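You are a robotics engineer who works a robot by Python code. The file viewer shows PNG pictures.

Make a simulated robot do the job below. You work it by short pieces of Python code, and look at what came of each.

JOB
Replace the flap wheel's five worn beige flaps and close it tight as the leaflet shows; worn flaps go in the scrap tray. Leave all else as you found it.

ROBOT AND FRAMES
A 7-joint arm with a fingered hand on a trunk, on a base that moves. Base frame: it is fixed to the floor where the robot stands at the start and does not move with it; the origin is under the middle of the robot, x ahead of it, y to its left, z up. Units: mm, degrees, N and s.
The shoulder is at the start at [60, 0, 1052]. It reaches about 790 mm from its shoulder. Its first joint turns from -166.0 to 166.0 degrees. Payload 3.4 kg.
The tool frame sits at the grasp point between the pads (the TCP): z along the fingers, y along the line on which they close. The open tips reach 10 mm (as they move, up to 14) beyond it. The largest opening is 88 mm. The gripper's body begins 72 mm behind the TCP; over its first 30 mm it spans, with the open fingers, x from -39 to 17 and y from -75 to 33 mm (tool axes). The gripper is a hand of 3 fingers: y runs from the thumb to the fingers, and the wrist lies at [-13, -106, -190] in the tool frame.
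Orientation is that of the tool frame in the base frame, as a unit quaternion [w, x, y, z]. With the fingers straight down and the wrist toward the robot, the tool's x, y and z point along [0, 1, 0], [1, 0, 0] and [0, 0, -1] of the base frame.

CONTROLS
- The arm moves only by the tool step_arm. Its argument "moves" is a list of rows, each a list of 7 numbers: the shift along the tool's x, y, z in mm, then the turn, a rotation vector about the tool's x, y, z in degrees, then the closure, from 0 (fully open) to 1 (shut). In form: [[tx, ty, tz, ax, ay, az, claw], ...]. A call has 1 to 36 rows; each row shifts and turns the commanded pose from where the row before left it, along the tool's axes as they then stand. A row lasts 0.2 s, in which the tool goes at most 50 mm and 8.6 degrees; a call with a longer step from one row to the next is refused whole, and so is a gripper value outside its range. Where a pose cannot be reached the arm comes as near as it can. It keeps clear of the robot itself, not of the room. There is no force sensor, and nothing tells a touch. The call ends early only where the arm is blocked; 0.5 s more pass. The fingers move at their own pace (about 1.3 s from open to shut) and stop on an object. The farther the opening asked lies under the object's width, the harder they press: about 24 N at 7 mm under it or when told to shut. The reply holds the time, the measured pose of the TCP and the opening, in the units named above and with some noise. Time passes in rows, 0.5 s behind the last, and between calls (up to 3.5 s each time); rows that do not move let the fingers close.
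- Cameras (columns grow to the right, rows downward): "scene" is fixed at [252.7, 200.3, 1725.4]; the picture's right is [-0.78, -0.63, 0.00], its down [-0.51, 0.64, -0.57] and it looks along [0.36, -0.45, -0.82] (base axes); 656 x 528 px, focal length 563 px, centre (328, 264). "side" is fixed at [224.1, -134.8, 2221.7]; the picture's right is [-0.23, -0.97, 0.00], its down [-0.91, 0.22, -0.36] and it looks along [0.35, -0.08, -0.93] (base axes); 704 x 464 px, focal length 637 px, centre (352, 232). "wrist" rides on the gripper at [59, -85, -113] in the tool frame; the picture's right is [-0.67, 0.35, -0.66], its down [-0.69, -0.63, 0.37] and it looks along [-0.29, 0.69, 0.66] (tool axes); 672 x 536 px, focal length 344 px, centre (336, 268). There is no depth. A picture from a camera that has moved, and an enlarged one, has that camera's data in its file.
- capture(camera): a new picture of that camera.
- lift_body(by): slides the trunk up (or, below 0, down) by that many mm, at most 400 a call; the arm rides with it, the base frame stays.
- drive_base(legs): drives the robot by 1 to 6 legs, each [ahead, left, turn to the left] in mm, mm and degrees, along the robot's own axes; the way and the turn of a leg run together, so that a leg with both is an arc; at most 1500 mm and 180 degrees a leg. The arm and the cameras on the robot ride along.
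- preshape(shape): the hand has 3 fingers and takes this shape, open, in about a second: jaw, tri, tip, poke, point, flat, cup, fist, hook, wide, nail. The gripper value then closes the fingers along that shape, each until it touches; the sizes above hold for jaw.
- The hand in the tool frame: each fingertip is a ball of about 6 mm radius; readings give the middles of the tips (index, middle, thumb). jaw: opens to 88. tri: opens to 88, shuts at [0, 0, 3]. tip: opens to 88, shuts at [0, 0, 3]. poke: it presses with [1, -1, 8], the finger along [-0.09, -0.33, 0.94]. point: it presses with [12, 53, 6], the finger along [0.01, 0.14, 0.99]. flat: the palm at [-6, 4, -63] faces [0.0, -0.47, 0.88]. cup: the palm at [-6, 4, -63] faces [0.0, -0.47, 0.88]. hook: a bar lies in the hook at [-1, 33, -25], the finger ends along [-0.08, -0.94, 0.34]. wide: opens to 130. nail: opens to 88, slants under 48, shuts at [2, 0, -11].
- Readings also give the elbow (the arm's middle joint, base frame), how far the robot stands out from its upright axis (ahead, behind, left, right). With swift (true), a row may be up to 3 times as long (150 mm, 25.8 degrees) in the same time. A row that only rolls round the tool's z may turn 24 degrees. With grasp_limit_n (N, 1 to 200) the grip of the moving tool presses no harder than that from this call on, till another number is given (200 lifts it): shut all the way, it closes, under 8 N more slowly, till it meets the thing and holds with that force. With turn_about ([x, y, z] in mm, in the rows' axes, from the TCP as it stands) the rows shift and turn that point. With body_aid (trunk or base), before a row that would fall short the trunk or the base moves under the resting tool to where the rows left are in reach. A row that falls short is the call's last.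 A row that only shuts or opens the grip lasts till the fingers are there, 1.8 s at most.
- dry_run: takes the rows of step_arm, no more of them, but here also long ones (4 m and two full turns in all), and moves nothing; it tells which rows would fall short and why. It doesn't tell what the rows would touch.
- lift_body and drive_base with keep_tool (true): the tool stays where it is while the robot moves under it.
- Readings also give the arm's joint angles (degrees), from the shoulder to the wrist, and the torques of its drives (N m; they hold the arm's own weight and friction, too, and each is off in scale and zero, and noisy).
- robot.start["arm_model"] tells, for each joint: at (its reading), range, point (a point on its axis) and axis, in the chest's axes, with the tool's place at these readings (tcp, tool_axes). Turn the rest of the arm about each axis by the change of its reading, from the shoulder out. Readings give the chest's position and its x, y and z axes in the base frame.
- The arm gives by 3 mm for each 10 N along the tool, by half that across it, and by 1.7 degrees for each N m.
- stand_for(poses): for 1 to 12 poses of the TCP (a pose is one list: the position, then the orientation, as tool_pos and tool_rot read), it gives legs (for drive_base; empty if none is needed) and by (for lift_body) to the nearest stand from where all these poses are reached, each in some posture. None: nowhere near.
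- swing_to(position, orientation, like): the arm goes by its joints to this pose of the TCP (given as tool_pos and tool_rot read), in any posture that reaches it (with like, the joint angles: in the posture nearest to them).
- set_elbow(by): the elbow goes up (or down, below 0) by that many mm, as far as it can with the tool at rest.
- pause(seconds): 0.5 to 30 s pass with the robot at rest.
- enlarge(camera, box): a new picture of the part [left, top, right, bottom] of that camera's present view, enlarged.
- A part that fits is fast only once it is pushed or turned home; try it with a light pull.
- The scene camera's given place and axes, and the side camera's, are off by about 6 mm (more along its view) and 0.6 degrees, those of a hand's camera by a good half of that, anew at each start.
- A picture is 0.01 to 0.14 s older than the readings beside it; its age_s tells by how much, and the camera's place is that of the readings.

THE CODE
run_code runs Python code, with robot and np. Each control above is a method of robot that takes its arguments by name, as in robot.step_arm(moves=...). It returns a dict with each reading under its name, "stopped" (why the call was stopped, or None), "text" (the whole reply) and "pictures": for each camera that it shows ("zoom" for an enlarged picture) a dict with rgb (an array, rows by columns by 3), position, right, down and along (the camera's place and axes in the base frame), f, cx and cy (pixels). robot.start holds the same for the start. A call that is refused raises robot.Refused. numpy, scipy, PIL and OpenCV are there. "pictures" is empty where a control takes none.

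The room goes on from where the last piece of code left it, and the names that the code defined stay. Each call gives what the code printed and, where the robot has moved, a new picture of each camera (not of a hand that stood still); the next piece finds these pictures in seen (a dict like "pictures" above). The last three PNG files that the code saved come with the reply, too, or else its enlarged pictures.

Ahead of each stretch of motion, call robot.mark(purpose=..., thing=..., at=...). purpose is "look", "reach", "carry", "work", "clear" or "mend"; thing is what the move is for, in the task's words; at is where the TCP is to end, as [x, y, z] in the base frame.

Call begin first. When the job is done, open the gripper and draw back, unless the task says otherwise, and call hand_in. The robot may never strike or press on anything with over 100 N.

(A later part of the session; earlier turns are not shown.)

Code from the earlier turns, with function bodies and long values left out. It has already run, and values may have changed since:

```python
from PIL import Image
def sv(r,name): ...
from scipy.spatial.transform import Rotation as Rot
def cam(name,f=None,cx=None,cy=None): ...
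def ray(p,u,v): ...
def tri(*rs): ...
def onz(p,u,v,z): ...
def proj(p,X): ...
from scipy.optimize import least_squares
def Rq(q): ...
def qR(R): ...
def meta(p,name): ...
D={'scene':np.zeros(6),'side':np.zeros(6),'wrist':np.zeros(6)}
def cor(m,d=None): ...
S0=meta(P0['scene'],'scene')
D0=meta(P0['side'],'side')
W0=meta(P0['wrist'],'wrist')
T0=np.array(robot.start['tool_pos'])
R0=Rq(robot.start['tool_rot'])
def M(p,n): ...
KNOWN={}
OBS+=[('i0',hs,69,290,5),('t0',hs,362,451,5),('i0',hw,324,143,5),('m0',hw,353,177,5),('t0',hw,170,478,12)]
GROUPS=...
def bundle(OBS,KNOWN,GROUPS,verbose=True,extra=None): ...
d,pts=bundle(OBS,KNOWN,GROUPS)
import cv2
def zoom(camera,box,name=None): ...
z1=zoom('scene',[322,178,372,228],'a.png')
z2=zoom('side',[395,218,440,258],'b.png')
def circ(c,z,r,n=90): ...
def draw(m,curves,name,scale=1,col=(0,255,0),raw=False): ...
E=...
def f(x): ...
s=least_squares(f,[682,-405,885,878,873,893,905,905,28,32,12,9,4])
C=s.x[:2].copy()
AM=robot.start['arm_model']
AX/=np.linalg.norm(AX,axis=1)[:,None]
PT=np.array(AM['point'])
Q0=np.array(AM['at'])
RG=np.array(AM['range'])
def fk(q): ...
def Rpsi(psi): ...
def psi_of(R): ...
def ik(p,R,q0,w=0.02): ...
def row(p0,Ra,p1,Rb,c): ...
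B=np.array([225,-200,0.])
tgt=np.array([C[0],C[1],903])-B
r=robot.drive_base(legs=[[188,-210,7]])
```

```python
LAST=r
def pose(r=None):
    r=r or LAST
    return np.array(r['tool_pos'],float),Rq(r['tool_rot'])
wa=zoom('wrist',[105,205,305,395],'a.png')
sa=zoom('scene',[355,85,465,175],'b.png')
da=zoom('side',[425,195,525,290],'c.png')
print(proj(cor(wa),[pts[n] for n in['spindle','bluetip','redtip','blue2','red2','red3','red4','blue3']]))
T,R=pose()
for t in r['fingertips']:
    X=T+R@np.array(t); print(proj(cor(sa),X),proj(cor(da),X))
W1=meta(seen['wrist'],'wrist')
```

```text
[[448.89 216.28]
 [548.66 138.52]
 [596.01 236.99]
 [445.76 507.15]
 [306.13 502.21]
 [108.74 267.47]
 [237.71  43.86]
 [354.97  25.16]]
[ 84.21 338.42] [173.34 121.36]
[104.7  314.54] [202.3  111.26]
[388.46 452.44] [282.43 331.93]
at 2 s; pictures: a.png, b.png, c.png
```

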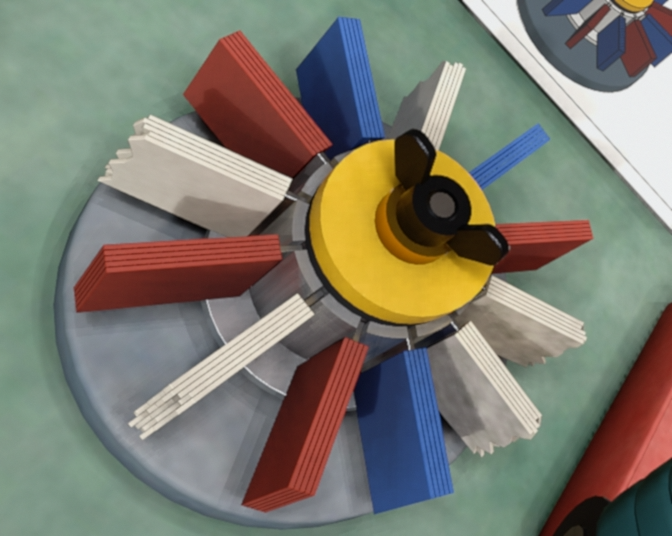

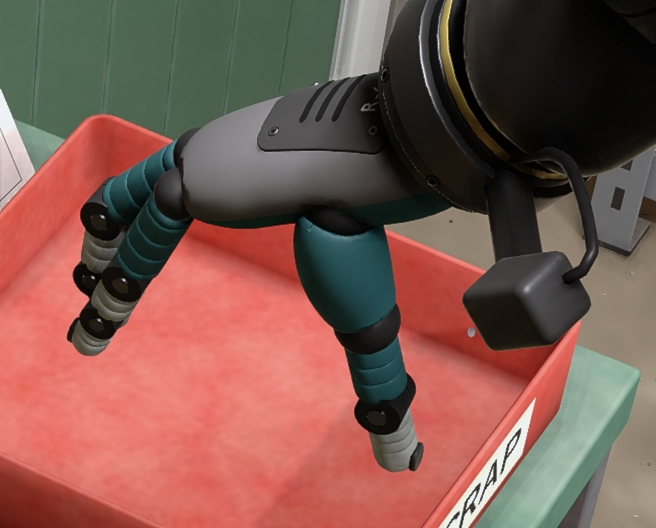

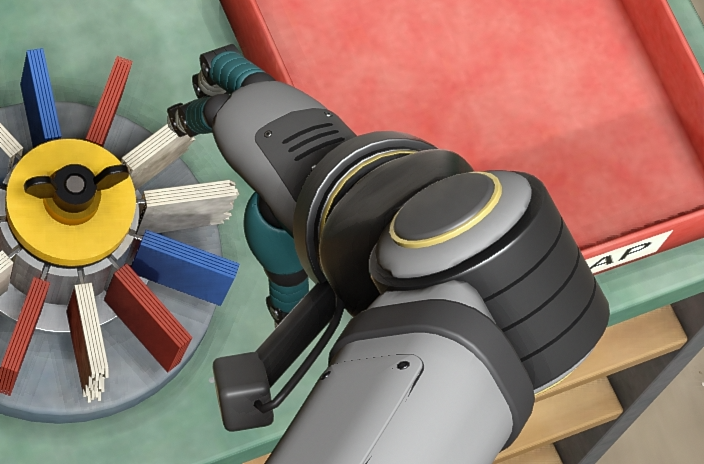

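```python
OBS+=[('spindle',wa,443,205,2),('bluetip',wa,544,132,2),('redtip',wa,590,230,2),('blue2',wa,443,494,2),('red2',wa,303,491,2),('red3',wa,104,256,2),('red4',wa,231,35,2),('blue3',wa,348,17,2)]
OBS+=[('boardc1',W1,184,130,1.2),('leaf2',W1,217,167,1.5)]
ft=r['fingertips']
KNOWN['i1']=T+R@np.array(ft[0]);KNOWN['t1']=T+R@np.array(ft[2])
OBS+=[('i1',sa,90,338,4),('t1',sa,394,453,4)]
d,pts=bundle(OBS,KNOWN,GROUPS)
D.update(d)
for n,x in pts.items(): print(n,x)
s=least_squares(f,[682,-405,885,878,873,893,905,905,28,32,12,9,4]);print(s.x)
```

```text
cost 17.75078168259852 []
{'scene': array([ 1.65,  2.01, -0.15, -0.14,  0.3 , -0.29]), 'side': array([ 2.84, -2.15,  9.23,  0.25,  0.13, -0.21]), 'wrist': array([-0.07,  1.53, -9.64,  0.19,  0.07, -0.22])}
i0 [ 419.  -276.  1036.5]
m0 [ 419.2 -289.2 1035.6]
t0 [ 319.9 -280.2 1037.6]
i1 [ 654.48 -425.49 1035.74]
t1 [ 556.64 -441.83 1036.56]
B1 [679.79  23.56 847.77]
B1tip [735.11  33.44 847.88]
B2 [663.35 113.91 847.86]
B2tip [718.66 123.92 847.67]
B3 [569.94  96.83 847.8 ]
B3tip [625.29 106.39 847.77]
R1 [595.19 -38.79 847.72]
R1tip [650.31 -29.04 847.87]
R2 [561.93 141.89 847.81]
R2tip [617.01 151.95 847.8 ]
blue2 [ 634.06 -467.05  876.14]
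blue3 [ 726.38 -333.05  876.26]
bluetip [ 761.42 -406.67  875.98]
boardc1 [ 833.21 -219.02  809.25]
boardc2 [ 572.68 -266.75  809.62]
boardc3 [754.71 212.99 809.32]
boardc4 [495.1  163.65 798.53]
leaf1 [ 986.75 -269.98 1065.2 ]
leaf2 [ 837.26 -277.81  806.58]
red2 [ 606.95 -435.17  876.16]
red3 [ 613.32 -353.67  876.2 ]
red4 [ 687.07 -319.69  876.33]
redtip [ 747.4  -446.29  875.92]
spindle [ 680.64 -400.52  909.25]
tablec [ 608.33 -758.1   807.8 ]
[ 680.9  -400.92  890.24  882.3   876.94  897.88  909.    908.81   29.39   32.6    12.8     9.66    3.96]
at 2 s; pictures: none, as the robot has not moved
```

```python
C=s.x[:2].copy()
T,R=pose();CMD=[T.copy(),Rpsi(7.1),0.0];PSI=7.1
def cl(w): return float(np.clip(1-w/88,0,1))
def plan(wps):
    # wps: list of dict(p=,psi=,c=,v=mm/row,w=deg/row,n=rows)
    p,Rc,c=CMD[0].copy(),CMD[1].copy(),CMD[2];psi=PSI;rows=[];states=[]
    for wp in wps:
        p1=np.array(wp.get('p',p),float)+np.array(wp.get('d',[0,0,0]),float);psi1=wp.get('psi',psi);c1=wp.get('c',c)
        n=wp.get('n') or int(max(1,np.ceil(np.linalg.norm(p1-p)/wp.get('v',40)-1e-6),np.ceil(abs(psi1-psi)/wp.get('w',8.5)-1e-6)))
        p0,psi0,c0=p.copy(),psi,c
        for i in range(1,n+1):
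            t=i/n;pn=p0+(p1-p0)*t;ps=psi0+(psi1-psi0)*t;Rn=Rpsi(ps);cn=c0+(c1-c0)*t
            rows.append([float(x) for x in row(p,Rc,pn,Rn,cn)]);p,Rc,c,psi=pn,Rn,cn,ps;states.append((p.copy(),Rc.copy(),c,psi))
    return rows,states
def report(r):
    T,R=pose(r)
    print('t',r['time'],'pos',T,'err',T-CMD[0],'rot err',np.degrees(Rot.from_matrix(R@CMD[1].T).as_rotvec()),'psi',round(PSI,1),'w',r['grip_width'],'tips',r['fingertips'],'q',r['joint angles'],'stopped',r['stopped'])
def go(wps,**kw):
    global LAST,PSI
    rows,states=plan(wps)
    assert len(rows)<=36,len(rows)
    r=robot.step_arm(moves=rows,**kw);LAST=r
    CMD[0],CMD[1],CMD[2],PSI=states[-1]
    report(r)
    if r['stopped']: print(r['text']); raise RuntimeError('stopped')
    return r
def dry(wps):
    rows,_=plan(wps);print(len(rows),robot.dry_run(moves=rows)['text'])
r=go([dict(p=[672,-405,975],psi=-3,c=cl(66),v=32),dict(p=[C[0],C[1],945],psi=-5.4,c=cl(62),v=18)])
print(r['text'])
```

```text
t 4.0 pos [ 682.3 -400.5  946.6] err [1.4  0.42 1.6 ] rot err [0.   0.   0.13] psi -5.4 w 63.4 tips [[4.9, 35.7, 3.6], [-8.7, 35.7, 2.7], [0.3, -36.8, 2.9]] q [45.8, 16.3, 5.7, 110.2, 37.7, 24.9, -58.9] stopped None
time: 4.0
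tool_pos: [682.3, -400.5, 946.6]
tool_rot: [0.0, 0.739, 0.674, 0.0]
grip_width: 63.4
shape: jaw
fingertips: [[4.9, 35.7, 3.6], [-8.7, 35.7, 2.7], [0.3, -36.8, 2.9]]
joint angles: [45.8, 16.3, 5.7, 110.2, 37.7, 24.9, -58.9]
joint torques: [0.52, -9.38, -0.02, -3.94, 0.19, -0.35, -0.05]
elbow: [348.7, -257.6, 1291.4]
joints allow a turn about the tool's z of: [10.0, -120.0]
trunk travel left (down, up): [-525.0, 65.0]
robot x, y, heading: [202.7, -203.0, 7.0]
stands out: [509.0, 279.0, 276.0, 300.0]
chest position: [203.0, -203.0, 1051.5]
chest axes: [[0.9923, 0.1242, 0.0004], [-0.1242, 0.9923, -0.0001], [-0.0004, 0.0001, 1.0]]
at 4 s; pictures: scene, wrist, side
```

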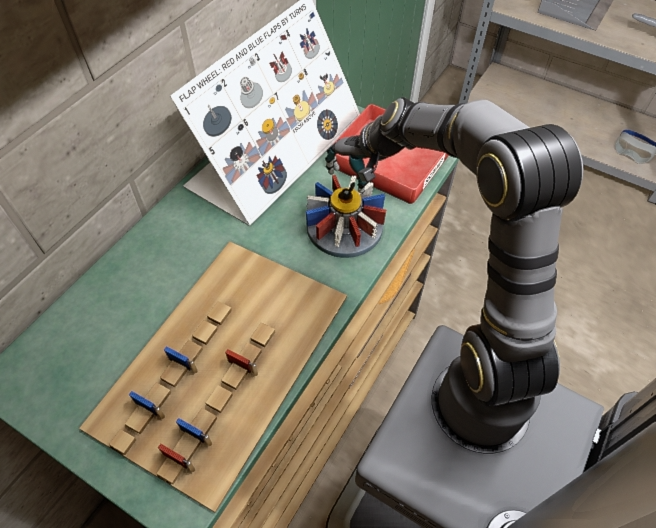

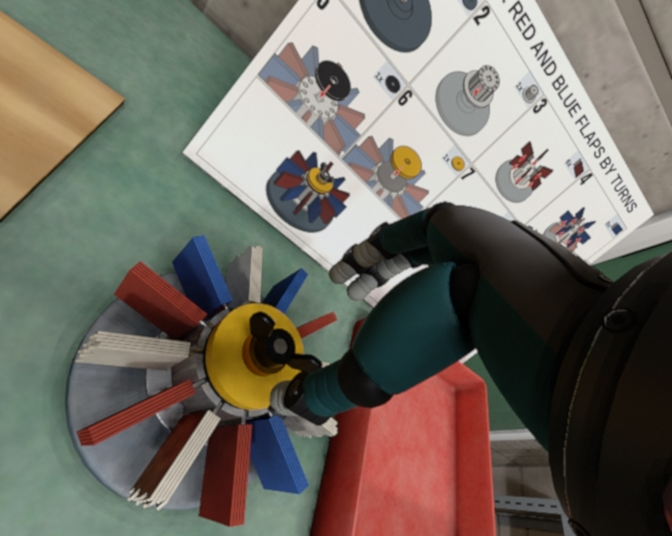

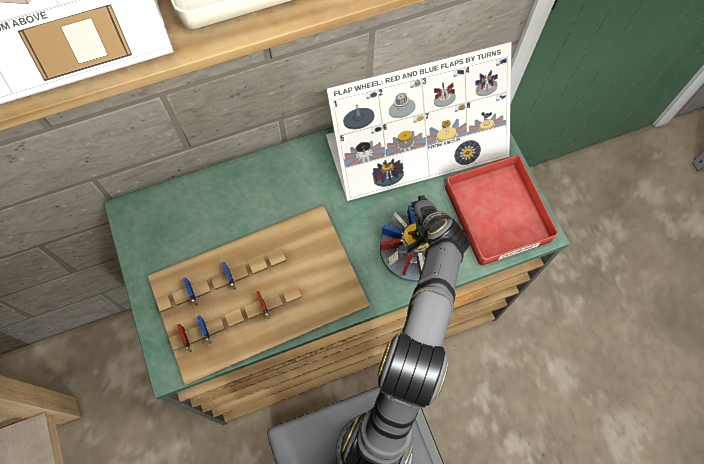

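```python
wb=zoom('wrist',[60,230,360,530],'a.png')
wb2=zoom('wrist',[215,245,395,425],'b.png')
sb=zoom('scene',[310,135,400,225],'c.png')
T,R=pose()
print(proj(cor(wb),[pts[n] for n in['spindle','bluetip','redtip','blue2','red2','red3','red4','blue3']]))
for t in LAST['fingertips']:
    X=T+R@np.array(t); print(proj(cor(sb),X),proj(cor(wb2),X))
print(proj(cor(wb2),pts['spindle']))
W2=meta(seen['wrist'],'wrist')
print(R.T@(W2['position']-T),R.T@W2['right'],R.T@W2['down'],R.T@W2['along'])
```

```text
[[464.47 205.51]
 [506.1   71.56]
 [561.32 151.23]
 [505.97 462.88]
 [387.16 526.47]
 [124.03 366.63]
 [205.51  60.95]
 [316.64   8.1 ]]
[186.63 213.47] [444.84  79.03]
[215.47 190.  ] [496.8  127.72]
[361.08 320.54] [287.49 446.32]
[267.27 297.83]
[  59.66  -85.94 -111.7 ] [-0.67  0.35 -0.66] [-0.68 -0.63  0.36] [-0.29  0.69  0.66]
at 4 s; pictures: a.png, b.png, c.png
```

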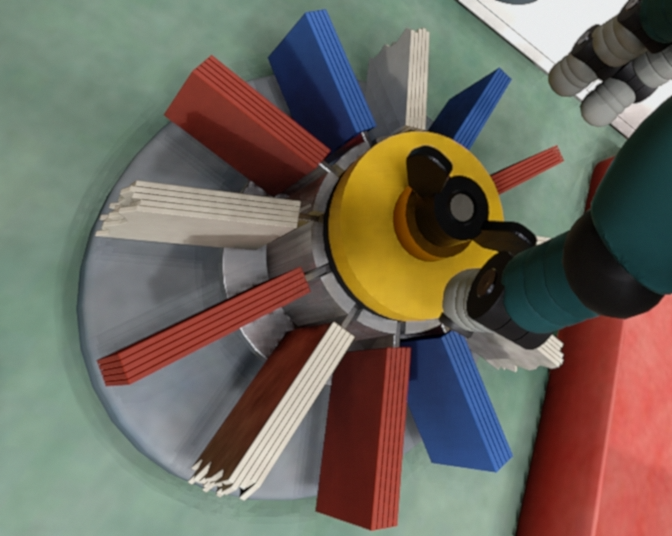

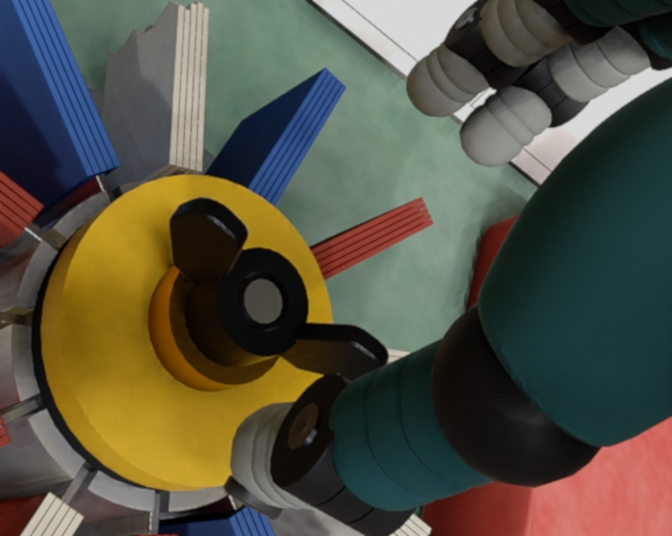

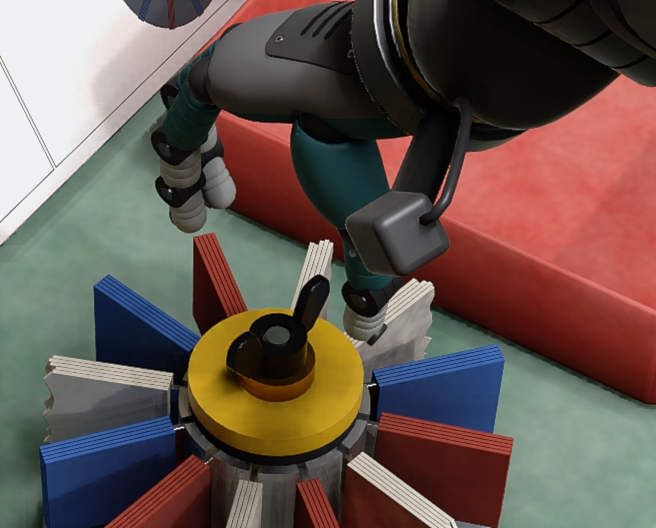

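```python
CR=np.array([[-0.67,0.35,-0.66],[-0.69,-0.63,0.37],[-0.29,0.69,0.66]]).T
def camR(m):
    R=np.stack([m['right'],m['down'],m['along']],1);U,_,Vt=np.linalg.svd(R);return U@Vt
CR=Rpsi(0).T@camR(W0)
print(CR.T, (Rpsi(-5.4).T@camR(W2)).T)
CP=np.array([59,-85,-113.])
def toolpose(m):
    R=camR(m)@CR.T;return m['position']-R@CP,R
for m in(W0,W1,W2):
    T,R=toolpose(m);print(T,psi_of(R),np.degrees(R[:2,2]))
def addtips(tag,m,ft):
    T,R=toolpose(m)
    for k,t in zip('imt',ft): KNOWN[k+tag]=T+R@np.array(t)
addtips('0',W0,robot.start['fingertips']);addtips('1',W1,robot.start['fingertips']);addtips('2',W2,LAST['fingertips'])
OBS+=[('spindle',wb2,262,301,2),('bluetip',wb2,336,78,2.5),('redtip',wb2,427,211,2.5),('blue2',wb,504,464,2),('red2',wb,384,527,2),('red3',wb,121,369,2),('red4',wb,205,61,2),('blue3',wb,315,10,2)]
OBS+=[('boardc1',W2,123,100,1.2),('leaf2',W2,183,153,1.5)]
OBS+=[('i2',wb2,437,86,3),('m2',wb2,491,135,3),('i2',sb,187,214,2),('m2',sb,218,191,2),('t2',sb,362,323,3)]
d,pts=bundle(OBS,KNOWN,GROUPS)
D.update(d)
for n,x in pts.items(): print(n,x)
s=least_squares(f,[682,-405,885,878,873,893,905,905,28,32,12,9,4]);print(s.x)
print(CMD[0])
```

```text
[[-0.67  0.35 -0.65]
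 [-0.69 -0.63  0.37]
 [-0.28  0.69  0.66]] [[-0.67  0.35 -0.66]
 [-0.69 -0.63  0.36]
 [-0.29  0.69  0.66]]
[ 372.1 -281.1 1038.5] 1.9490321672378565e-14 [-0.  0.]
[ 606.4  -435.09 1037.78] 7.201637441881201 [0.14 0.04]
[ 681.42 -400.16  945.54] -5.379305531125319 [ 0.07 -0.13]
cost 21.708022988323222 []
{'scene': array([-0.46,  1.21,  1.86, -0.2 ,  0.42, -0.4 ]), 'side': array([ 2.  , -2.7 , 11.48,  0.2 ,  0.16, -0.27]), 'wrist': array([ 0.67,  0.56, -9.19,  0.03, -0.12, -0.24])}
i0 [ 421.3 -276.6 1036.2]
m0 [ 421.5 -289.8 1035.3]
t0 [ 322.2 -280.8 1037.3]
i1 [ 654.65 -424.46 1035.61]
t1 [ 556.86 -441.05 1036.46]
m1 [ 656.51 -437.53 1034.7 ]
i2 [ 717.43 -398.64  941.98]
m2 [ 716.15 -412.18  942.91]
t2 [ 644.82 -396.42  942.59]
B1 [679.1   23.26 847.52]
B1tip [734.27  33.12 847.59]
B2 [662.67 113.38 847.64]
B2tip [717.79 123.4  847.45]
B3 [569.54  96.29 847.59]
B3tip [624.73 105.86 847.56]
R1 [594.74 -38.97 847.58]
R1tip [649.73 -29.24 847.64]
R2 [561.52 141.26 847.61]
R2tip [616.44 151.32 847.6 ]
blue2 [ 634.08 -466.81  875.72]
blue3 [ 726.12 -332.85  875.82]
bluetip [ 761.09 -406.49  875.51]
boardc1 [ 832.54 -218.79  808.26]
boardc2 [ 572.61 -266.64  808.7 ]
boardc3 [753.95 212.31 808.37]
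boardc4 [494.61 162.88 798.91]
leaf1 [ 987.15 -269.95 1062.85]
leaf2 [ 836.36 -277.48  805.01]
red2 [ 607.02 -434.89  875.71]
red3 [ 613.25 -353.42  875.88]
red4 [ 687.11 -319.49  875.97]
redtip [ 747.05 -446.    875.45]
spindle [ 680.59 -400.19  908.66]
tablec [ 608.35 -757.47  807.8 ]
[ 680.81 -400.66  889.68  881.75  876.41  897.31  908.42  908.23   29.35   32.56   12.79    9.64    3.95]
[ 680.9  -400.92  945.  ]
at 4 s; pictures: none, as the robot has not moved
```

```python
C=s.x[:2].copy()
T,R=toolpose(W2); OFF=T-CMD[0]; print(OFF)
CMD[0]=CMD[0]+np.array([0.4,0.6,0.4])   # true commanded pose, from the camera pose
dry([dict(p=[C[0],C[1],906.7],v=40),dict(psi=130,w=15),dict(psi=-55,w=15),dict(psi=130,w=24)])
go([dict(p=[C[0],C[1],915],c=cl(44),v=16),dict(p=[C[0],C[1],906.7],c=cl(36),n=2),dict(c=1.0,n=1)])
print(toolpose(meta(LAST['pictures']['wrist'],'wrist'))[0])
g1=zoom('wrist',[235,245,415,425],'a.png');g2=zoom('scene',[315,155,385,225],'b.png')
```

```text
[0.52 0.76 0.54]
32 every row is in reach
fingertips at the last pose, as now bent (base frame): [[653.0, -377.0, 902.0], [663.0, -367.0, 903.0], [704.0, -429.0, 903.0]]
t 6.9 pos [ 680.4 -403.1  907.3] err [-0.41 -2.44  0.6 ] rot err [-0.08 -0.08  0.13] psi -5.4 w 10.1 tips [[1.5, 10.5, 3.6], [-10.2, 6.1, 1.0], [-2.8, -8.2, 0.4]] q [50.0, 21.1, 10.2, 112.1, 44.6, 19.2, -68.2] stopped None
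Traceback (most recent call last):
  File "code19", line 7, in <module>
    print(toolpose(meta(LAST['pictures']['wrist'],'wrist'))[0])
                        ~~~~~~~~~~~~~~~~^^^^^^^^^
KeyError: 'wrist'
at 7 s; pictures: scene, wrist, side
```

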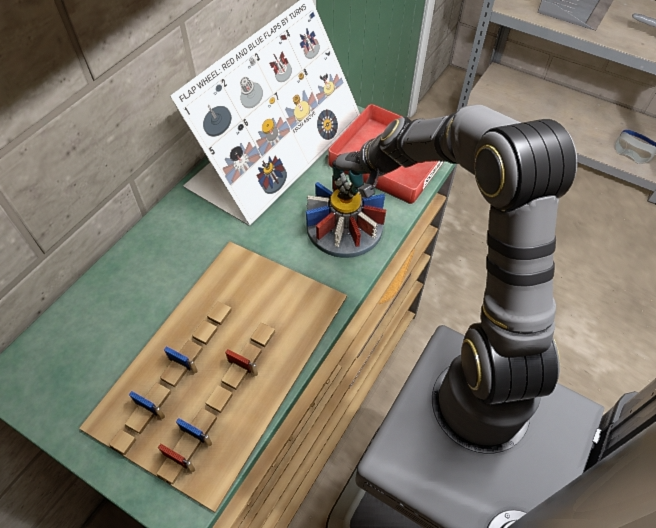

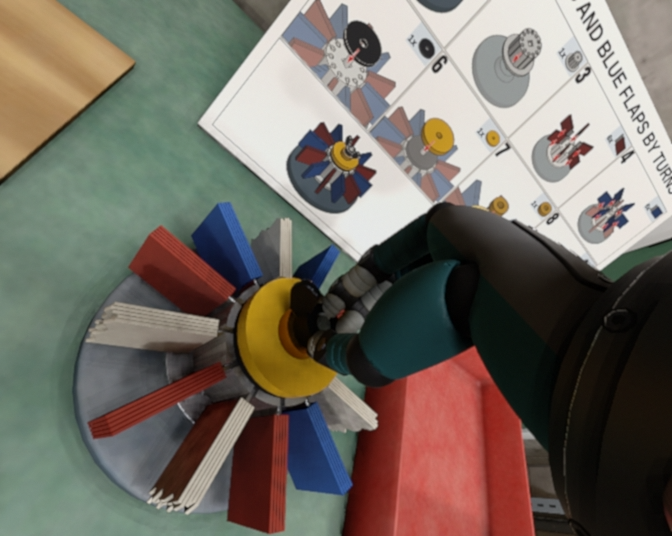

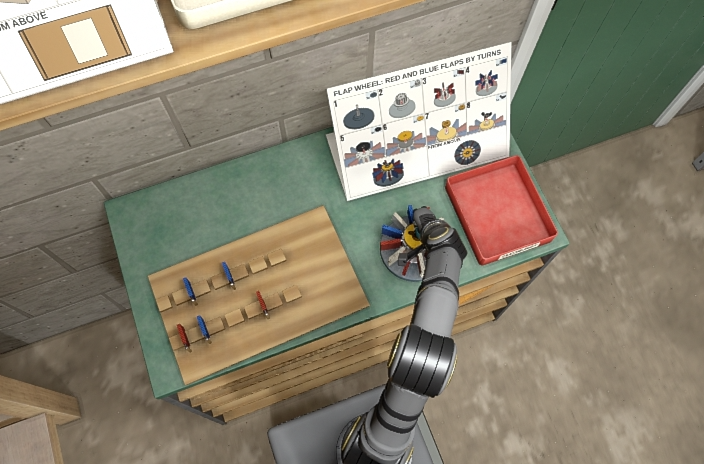

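```python
g1=zoom('wrist',[265,255,405,395],'a.png');g2=zoom('scene',[318,158,382,222],'b.png')
T,R=toolpose(g1);print(T,psi_of(R),np.degrees(R[:2,2]))
for t in LAST['fingertips']:
    X=T+R@np.array(t); print(X,proj(cor(g1),X),proj(cor(g2),X))
print(LAST['text'])
```

```text
[ 681.28 -403.03  907.29] -5.365224682090886 [ 0.14 -0.17]
[ 691.88 -402.53  903.72] [301.88 216.21] [265.68 267.5 ]
[ 686.4  -413.76  906.34] [364.12 295.25] [313.44 243.58]
[ 672.86 -405.05  906.88] [284.57 346.03] [336.55 290.51]
time: 6.9
tool_pos: [680.4, -403.1, 907.3]
tool_rot: [0.001, 0.739, 0.674, 0.0]
grip_width: 10.1
shape: jaw
fingertips: [[1.5, 10.5, 3.6], [-10.2, 6.1, 1.0], [-2.8, -8.2, 0.4]]
joint angles: [50.0, 21.1, 10.2, 112.1, 44.6, 19.2, -68.2]
joint torques: [-1.33, -7.57, 1.63, -2.69, 0.25, 0.41, 0.09]
elbow: [358.0, -275.9, 1285.5]
joints allow a turn about the tool's z of: [170.0, -130.0]
trunk travel left (down, up): [-525.0, 65.0]
robot x, y, heading: [202.7, -203.1, 7.0]
stands out: [490.0, 279.0, 276.0, 298.0]
chest position: [202.6, -203.4, 1051.5]
chest axes: [[0.9923, 0.124, 0.0008], [-0.124, 0.9923, 0.0002], [-0.0007, -0.0003, 1.0]]
at 7 s; pictures: a.png, b.png
```

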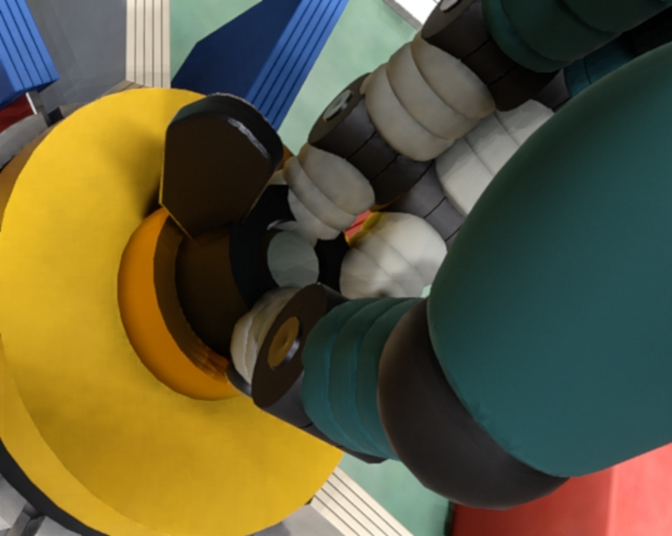

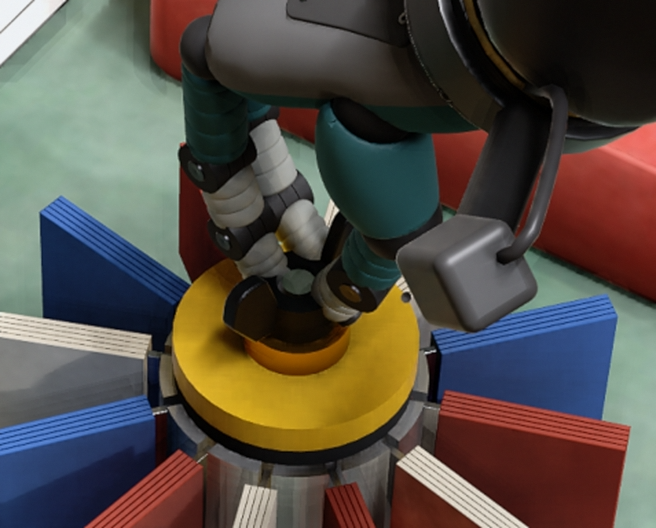

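```python
def wheelcheck(name='c.png',box=[295,165,395,260]):
    m=zoom('scene',box)
    draw(m,[pts[n] for n in['bluetip','redtip','blue2','red2','red3','red4','blue3']]+[circ(C,889.7,29.35)],name)
    return m
wheelcheck('a.png')
def tcp():
    p=robot.capture(camera='wrist')['pictures']['wrist'];m=meta(p,'wrist');m['rgb']=p['rgb']
    T,R=toolpose(m);print('cam tcp',T,'err',T-CMD[0],'psi',round(psi_of(R),2),'tilt',np.degrees(R[:2,2]));return m
robot.mark(purpose='work',thing='wing nut',at=[681,-401,907])
go([dict(psi=39.6,w=7.5)])
tcp()
g1=zoom('wrist',[265,255,405,395],'b.png');wheelcheck('c.png');print(LAST['joint torques'])
```

```text
t 8.7 pos [ 682.5 -403.6  907.3] err [ 1.69 -2.94  0.6 ] rot err [ 0.16 -0.46 -0.17] psi 39.6 w 5.9 tips [[6.2, 9.7, 3.2], [-8.8, 6.3, 2.0], [-5.0, -5.8, -0.5]] q [59.8, 35.0, 17.0, 91.5, 35.0, 52.0, -100.2] stopped None
cam tcp [ 683.13 -401.84  906.34] err [ 2.32 -1.18 -0.36] psi 39.38 tilt [0.46 0.12]
[-0.2, -9.97, 0.86, -1.41, -0.46, 1.55, 0.12]
at 9 s; pictures: scene, wrist, side, a.png, b.png, c.png
```

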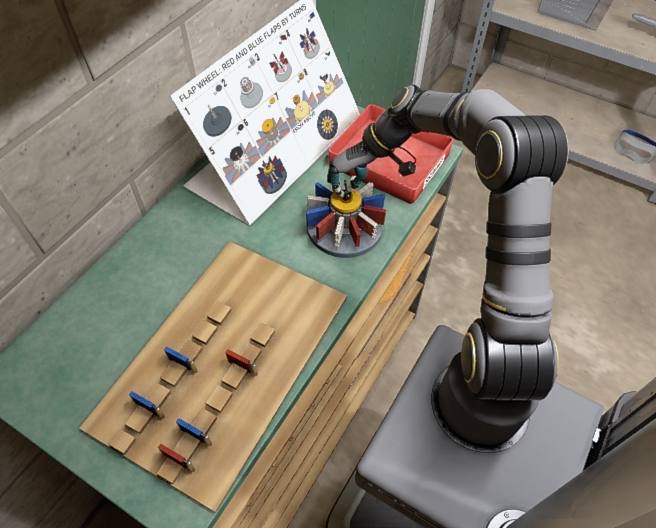

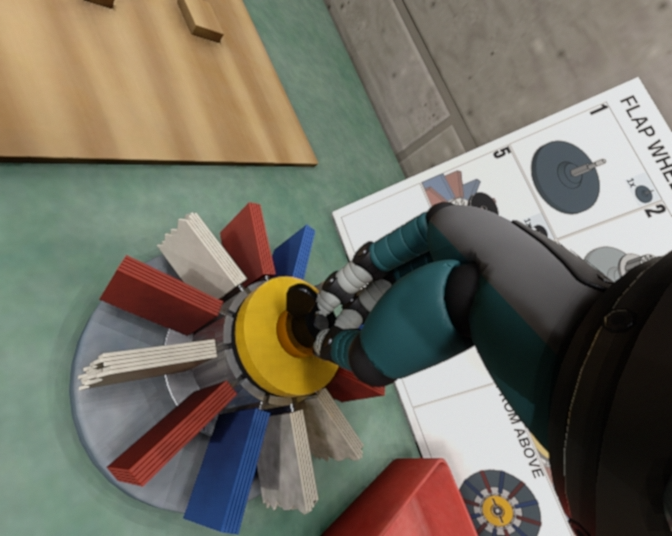

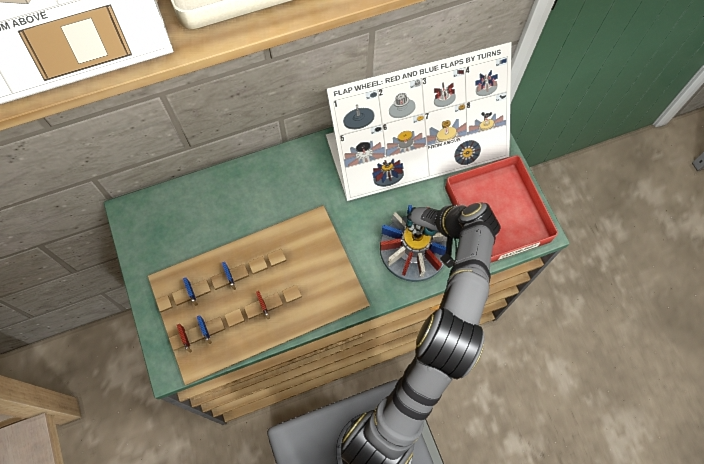

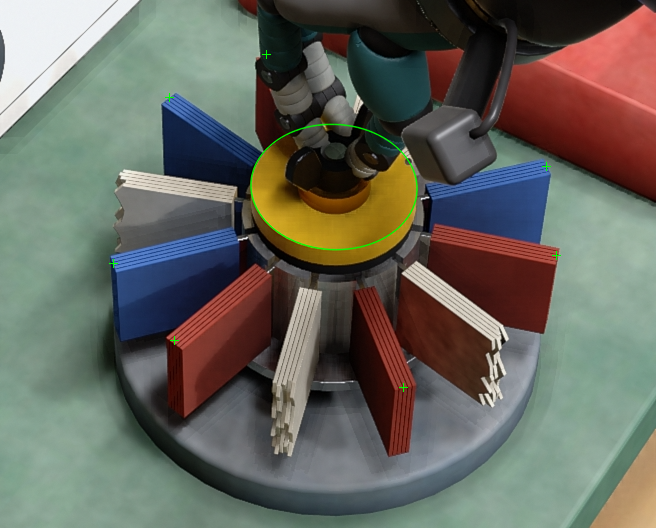

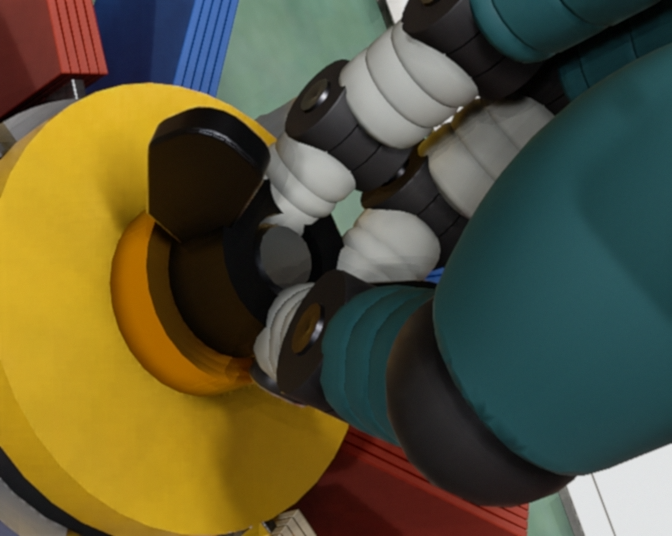

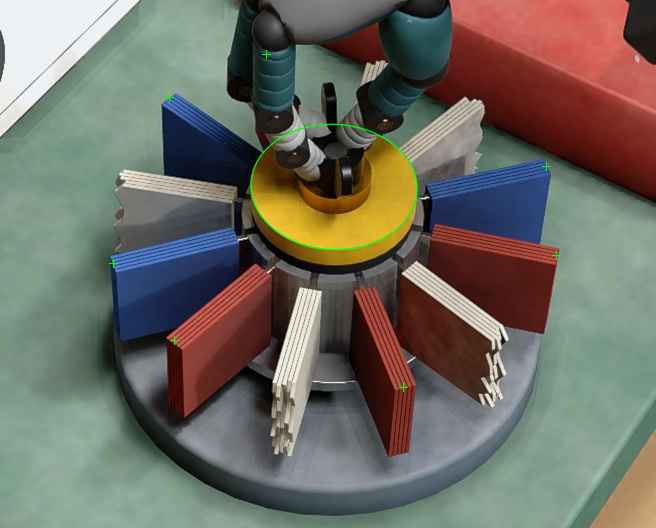

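```python
go([dict(psi=129.6,d=[0,0,0.6],w=15)],grasp_limit_n=10)
tcp();g1=zoom('wrist',[265,255,405,395],'a.png')
go([dict(c=cl(62),n=1),dict(psi=-52,w=23)])
tcp()
g2=zoom('wrist',[245,245,405,405],'b.png');g3=zoom('scene',[318,165,378,225],'c.png')
```

```text
t 10.4 pos [ 683.8 -397.6  907.4] err [2.99 3.06 0.1 ] rot err [ 0.4  -0.1  -0.08] psi 129.6 w 6.9 tips [[5.5, 8.3, 3.5], [-8.5, 4.8, 1.5], [-2.5, -9.8, 2.2]] q [41.5, 70.8, 19.8, 28.2, -1.8, 115.7, -151.9] stopped None
cam tcp [ 683.94 -396.39  908.21] err [3.13 4.27 0.91] psi 129.47 tilt [0.07 0.45]
t 14.7 pos [ 679.9 -400.4  906.7] err [-0.91  0.26 -0.6 ] rot err [ 0.18 -0.18 -0.19] psi -52.0 w 60.1 tips [[4.8, 37.7, 3.9], [-9.5, 37.1, 2.6], [0.0, -37.9, 2.0]] q [-17.8, 28.9, -52.4, 114.4, 9.9, 15.1, 26.3] stopped None
cam tcp [ 679.52 -401.2   908.62] err [-1.29 -0.54  1.32] psi -52.15 tilt [0.23 0.06]
at 15 s; pictures: scene, wrist, side, a.png, b.png, c.png
```

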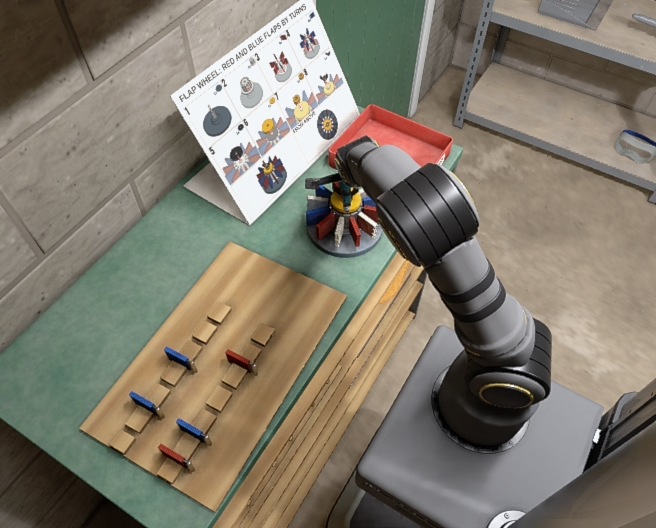

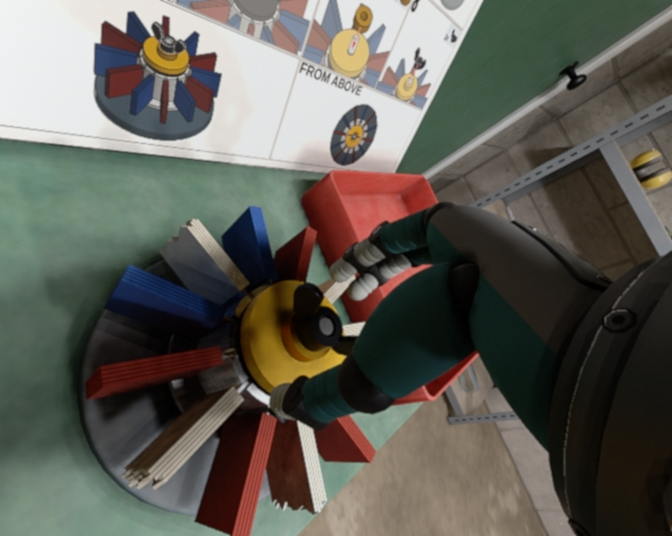

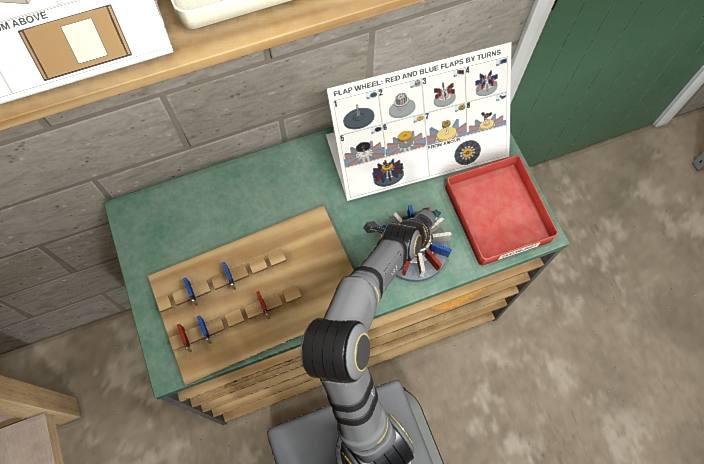

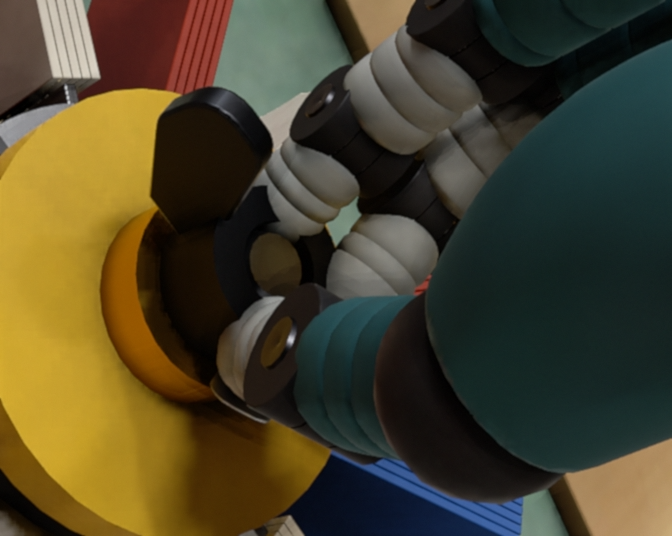

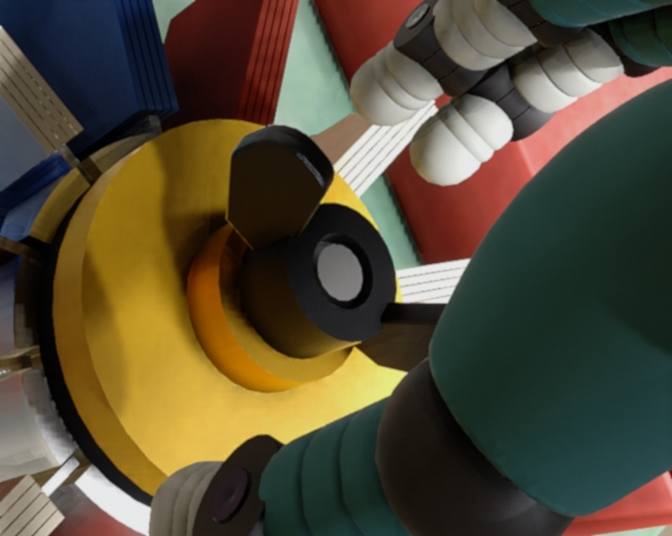

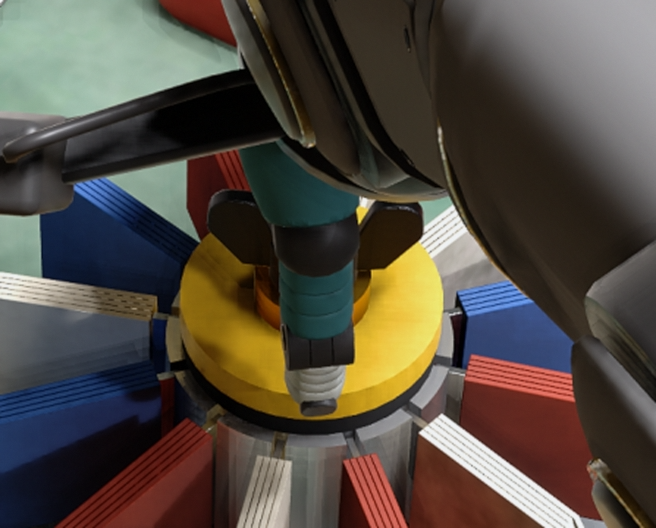

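```python
go([dict(c=1.0,n=1)],grasp_limit_n=8)
g1=zoom('wrist',[265,255,405,395],'a.png')
go([dict(psi=108,d=[0,0,0.6],w=20)])
tcp()
go([dict(c=cl(56),n=1),dict(psi=-72,w=22.5)])
tcp()
g2=zoom('wrist',[275,275,375,375],'b.png');g3=zoom('scene',[318,165,378,225],'c.png')
```

```text
t 17.3 pos [ 680.2 -400.6  906.6] err [-0.61  0.06 -0.7 ] rot err [ 0.04 -0.11  0.17] psi -52.0 w 13.2 tips [[5.7, 11.8, 3.1], [-9.2, 10.8, 3.1], [-0.4, -13.4, 2.5]] q [-17.9, 29.0, -52.4, 114.3, 9.8, 15.2, 26.2] stopped None
t 19.9 pos [ 680.6 -401.6  906.1] err [-0.21 -0.94 -1.8 ] rot err [ 0.02 -0.11 -0.17] psi 108.0 w 12.7 tips [[5.1, 9.9, 2.6], [-9.0, 9.3, 2.7], [0.8, -12.1, 2.0]] q [50.6, 62.9, 25.3, 44.9, 3.5, 101.7, -133.8] stopped None
cam tcp [ 680.91 -400.8   906.83] err [ 0.1  -0.13 -1.07] psi 107.88 tilt [0.08 0.05]
t 23.9 pos [ 680.2 -400.6  908.1] err [-0.61  0.06  0.2 ] rot err [-0.1  -0.13 -0.17] psi -72.0 w 56.9 tips [[6.1, 32.7, 3.9], [-10.1, 33.8, 2.5], [0.3, -34.3, 2.9]] q [-25.9, 38.5, -60.0, 108.6, 4.4, 27.7, 54.7] stopped None
cam tcp [ 680.56 -399.5   908.  ] err [-0.25  1.16  0.1 ] psi -72.12 tilt [0.21 0.05]
at 24 s; pictures: scene, wrist, side, a.png, b.png, c.png
```

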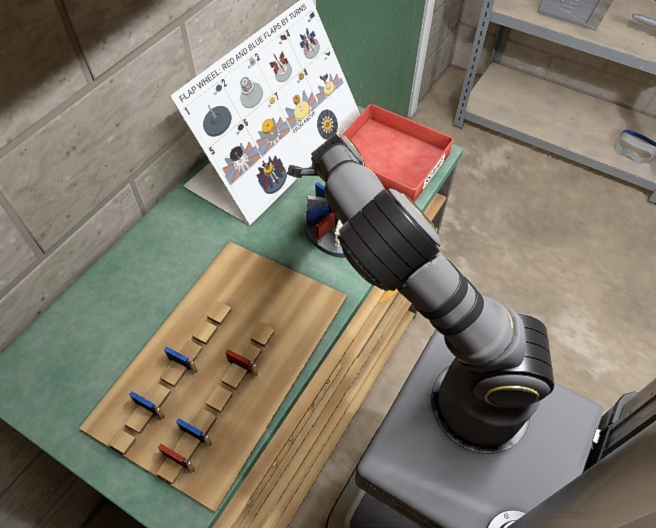

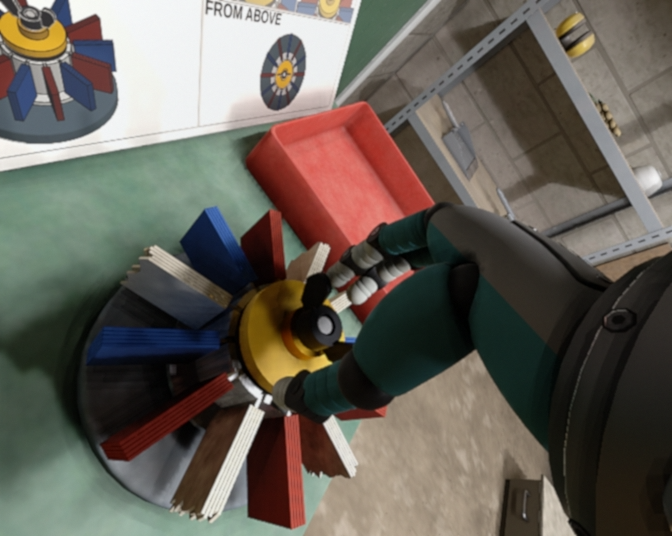

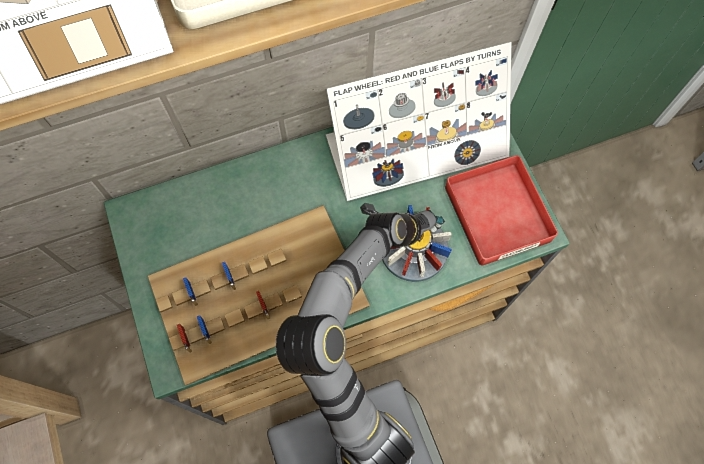

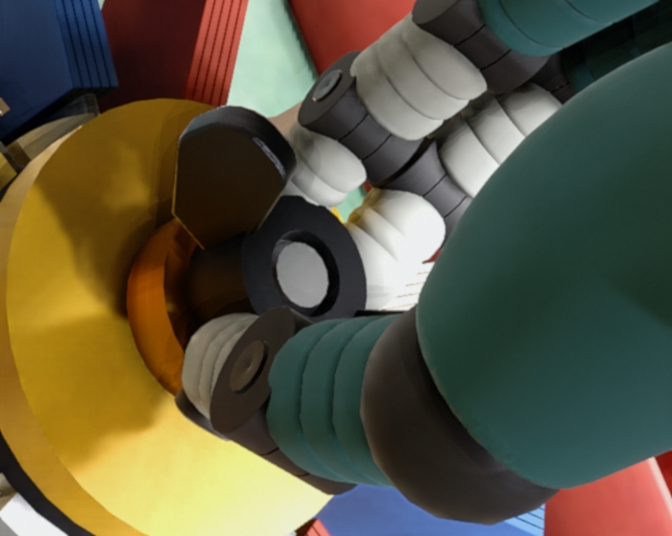

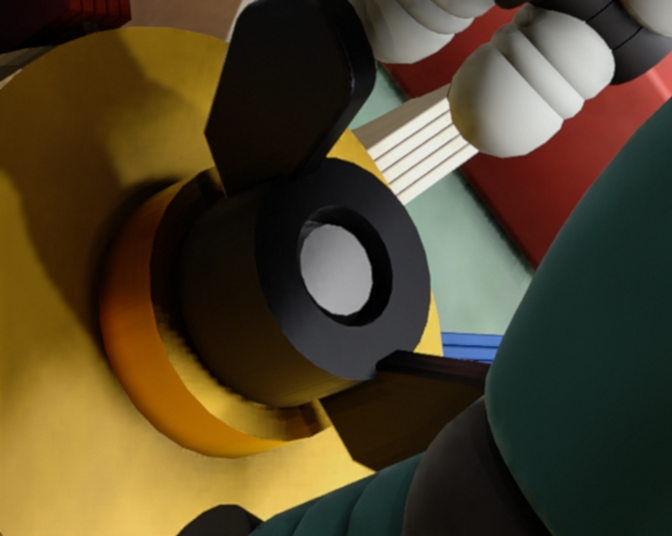

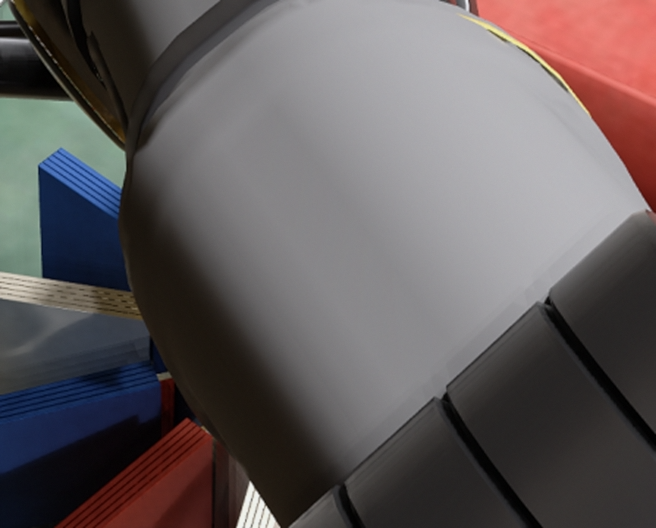

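```python
l1=zoom('side',[345,100,373,128],'a.png');l2=zoom('scene',[198,98,234,134],'b.png')
cg=cor(g2)
for nm,pp in[('spindle',(336,270)),('hole',(346,266))]:
    print(nm,[onz(cg,*pp,z).round(1).tolist() for z in(908.3,909.5)])
a=onz(cg,340,10,921);print(a[:2]-onz(cg,346,266,909.6)[:2])
```

```text
spindle [[681.3, -400.1, 908.3], [681.6, -399.0, 909.5]]
hole [[681.0, -401.3, 908.3], [681.3, -400.2, 909.5]]
[19.3  -4.47]
at 24 s; pictures: a.png, b.png
```

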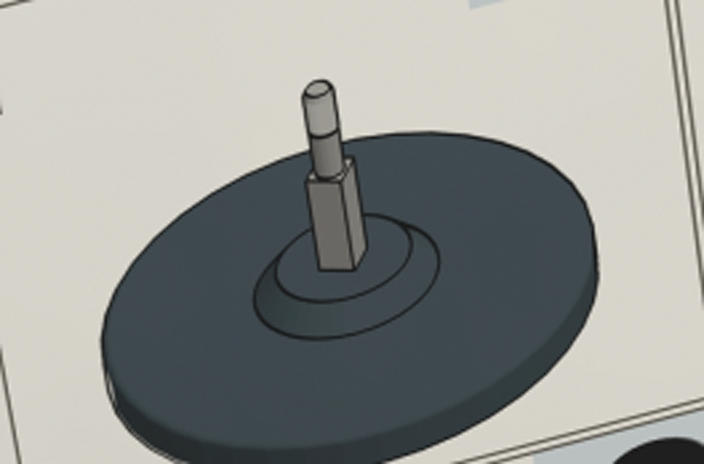

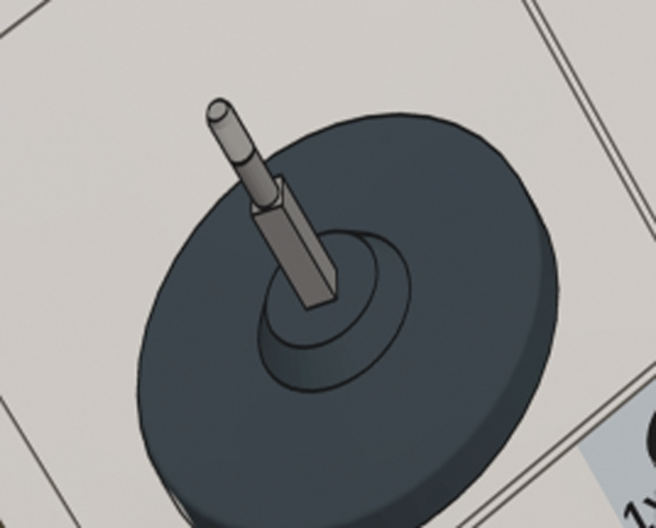

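```python
C=np.array([680.9,-400.5])
TH=np.array([0.3,-34.3,2.9])
def orbit(azs,rs,zs,psis,th=None):
    th=TH if th is None else th
    wps=[]
    for a,r_,z,ps in zip(azs,rs,zs,psis):
        tip=np.array([C[0]+r_*np.cos(np.radians(a)),C[1]+r_*np.sin(np.radians(a)),z])
        wps.append(dict(p=tip-Rpsi(ps)@th,psi=ps,n=1))
    return wps
n=36
azs=108+20*np.arange(1,n+1)-10
rs=np.r_[26,20.5,np.full(n-2,19.3)]
zs=np.r_[909,912.5,np.linspace(913.5,915.8,n-2)]
psis=np.r_[np.linspace(-72,0,19)[1:],np.zeros(n-18)]
print(azs[-1]%360)
go(orbit(azs,rs,zs,psis))
tcp()
g2=zoom('wrist',[200,300,380,480],'b.png');g3=zoom('scene',[318,165,378,225],'c.png')
```

```text
98
t 31.7 pos [ 712.3 -382.3  919.6] err [-0.21 -0.61  0.9 ] rot err [-0.32  0.    0.16] psi 0.0 w 56.5 tips [[6.1, 32.7, 3.9], [-10.1, 33.8, 2.5], [2.5, -35.7, 2.3]] q [59.6, 25.4, 26.4, 105.7, 21.2, 20.2, -49.7] stopped None
cam tcp [ 712.17 -381.13  919.58] err [-0.35  0.56  0.88] psi 0.17 tilt [-0.05 -0.35]
at 32 s; pictures: scene, wrist, side, b.png, c.png
```

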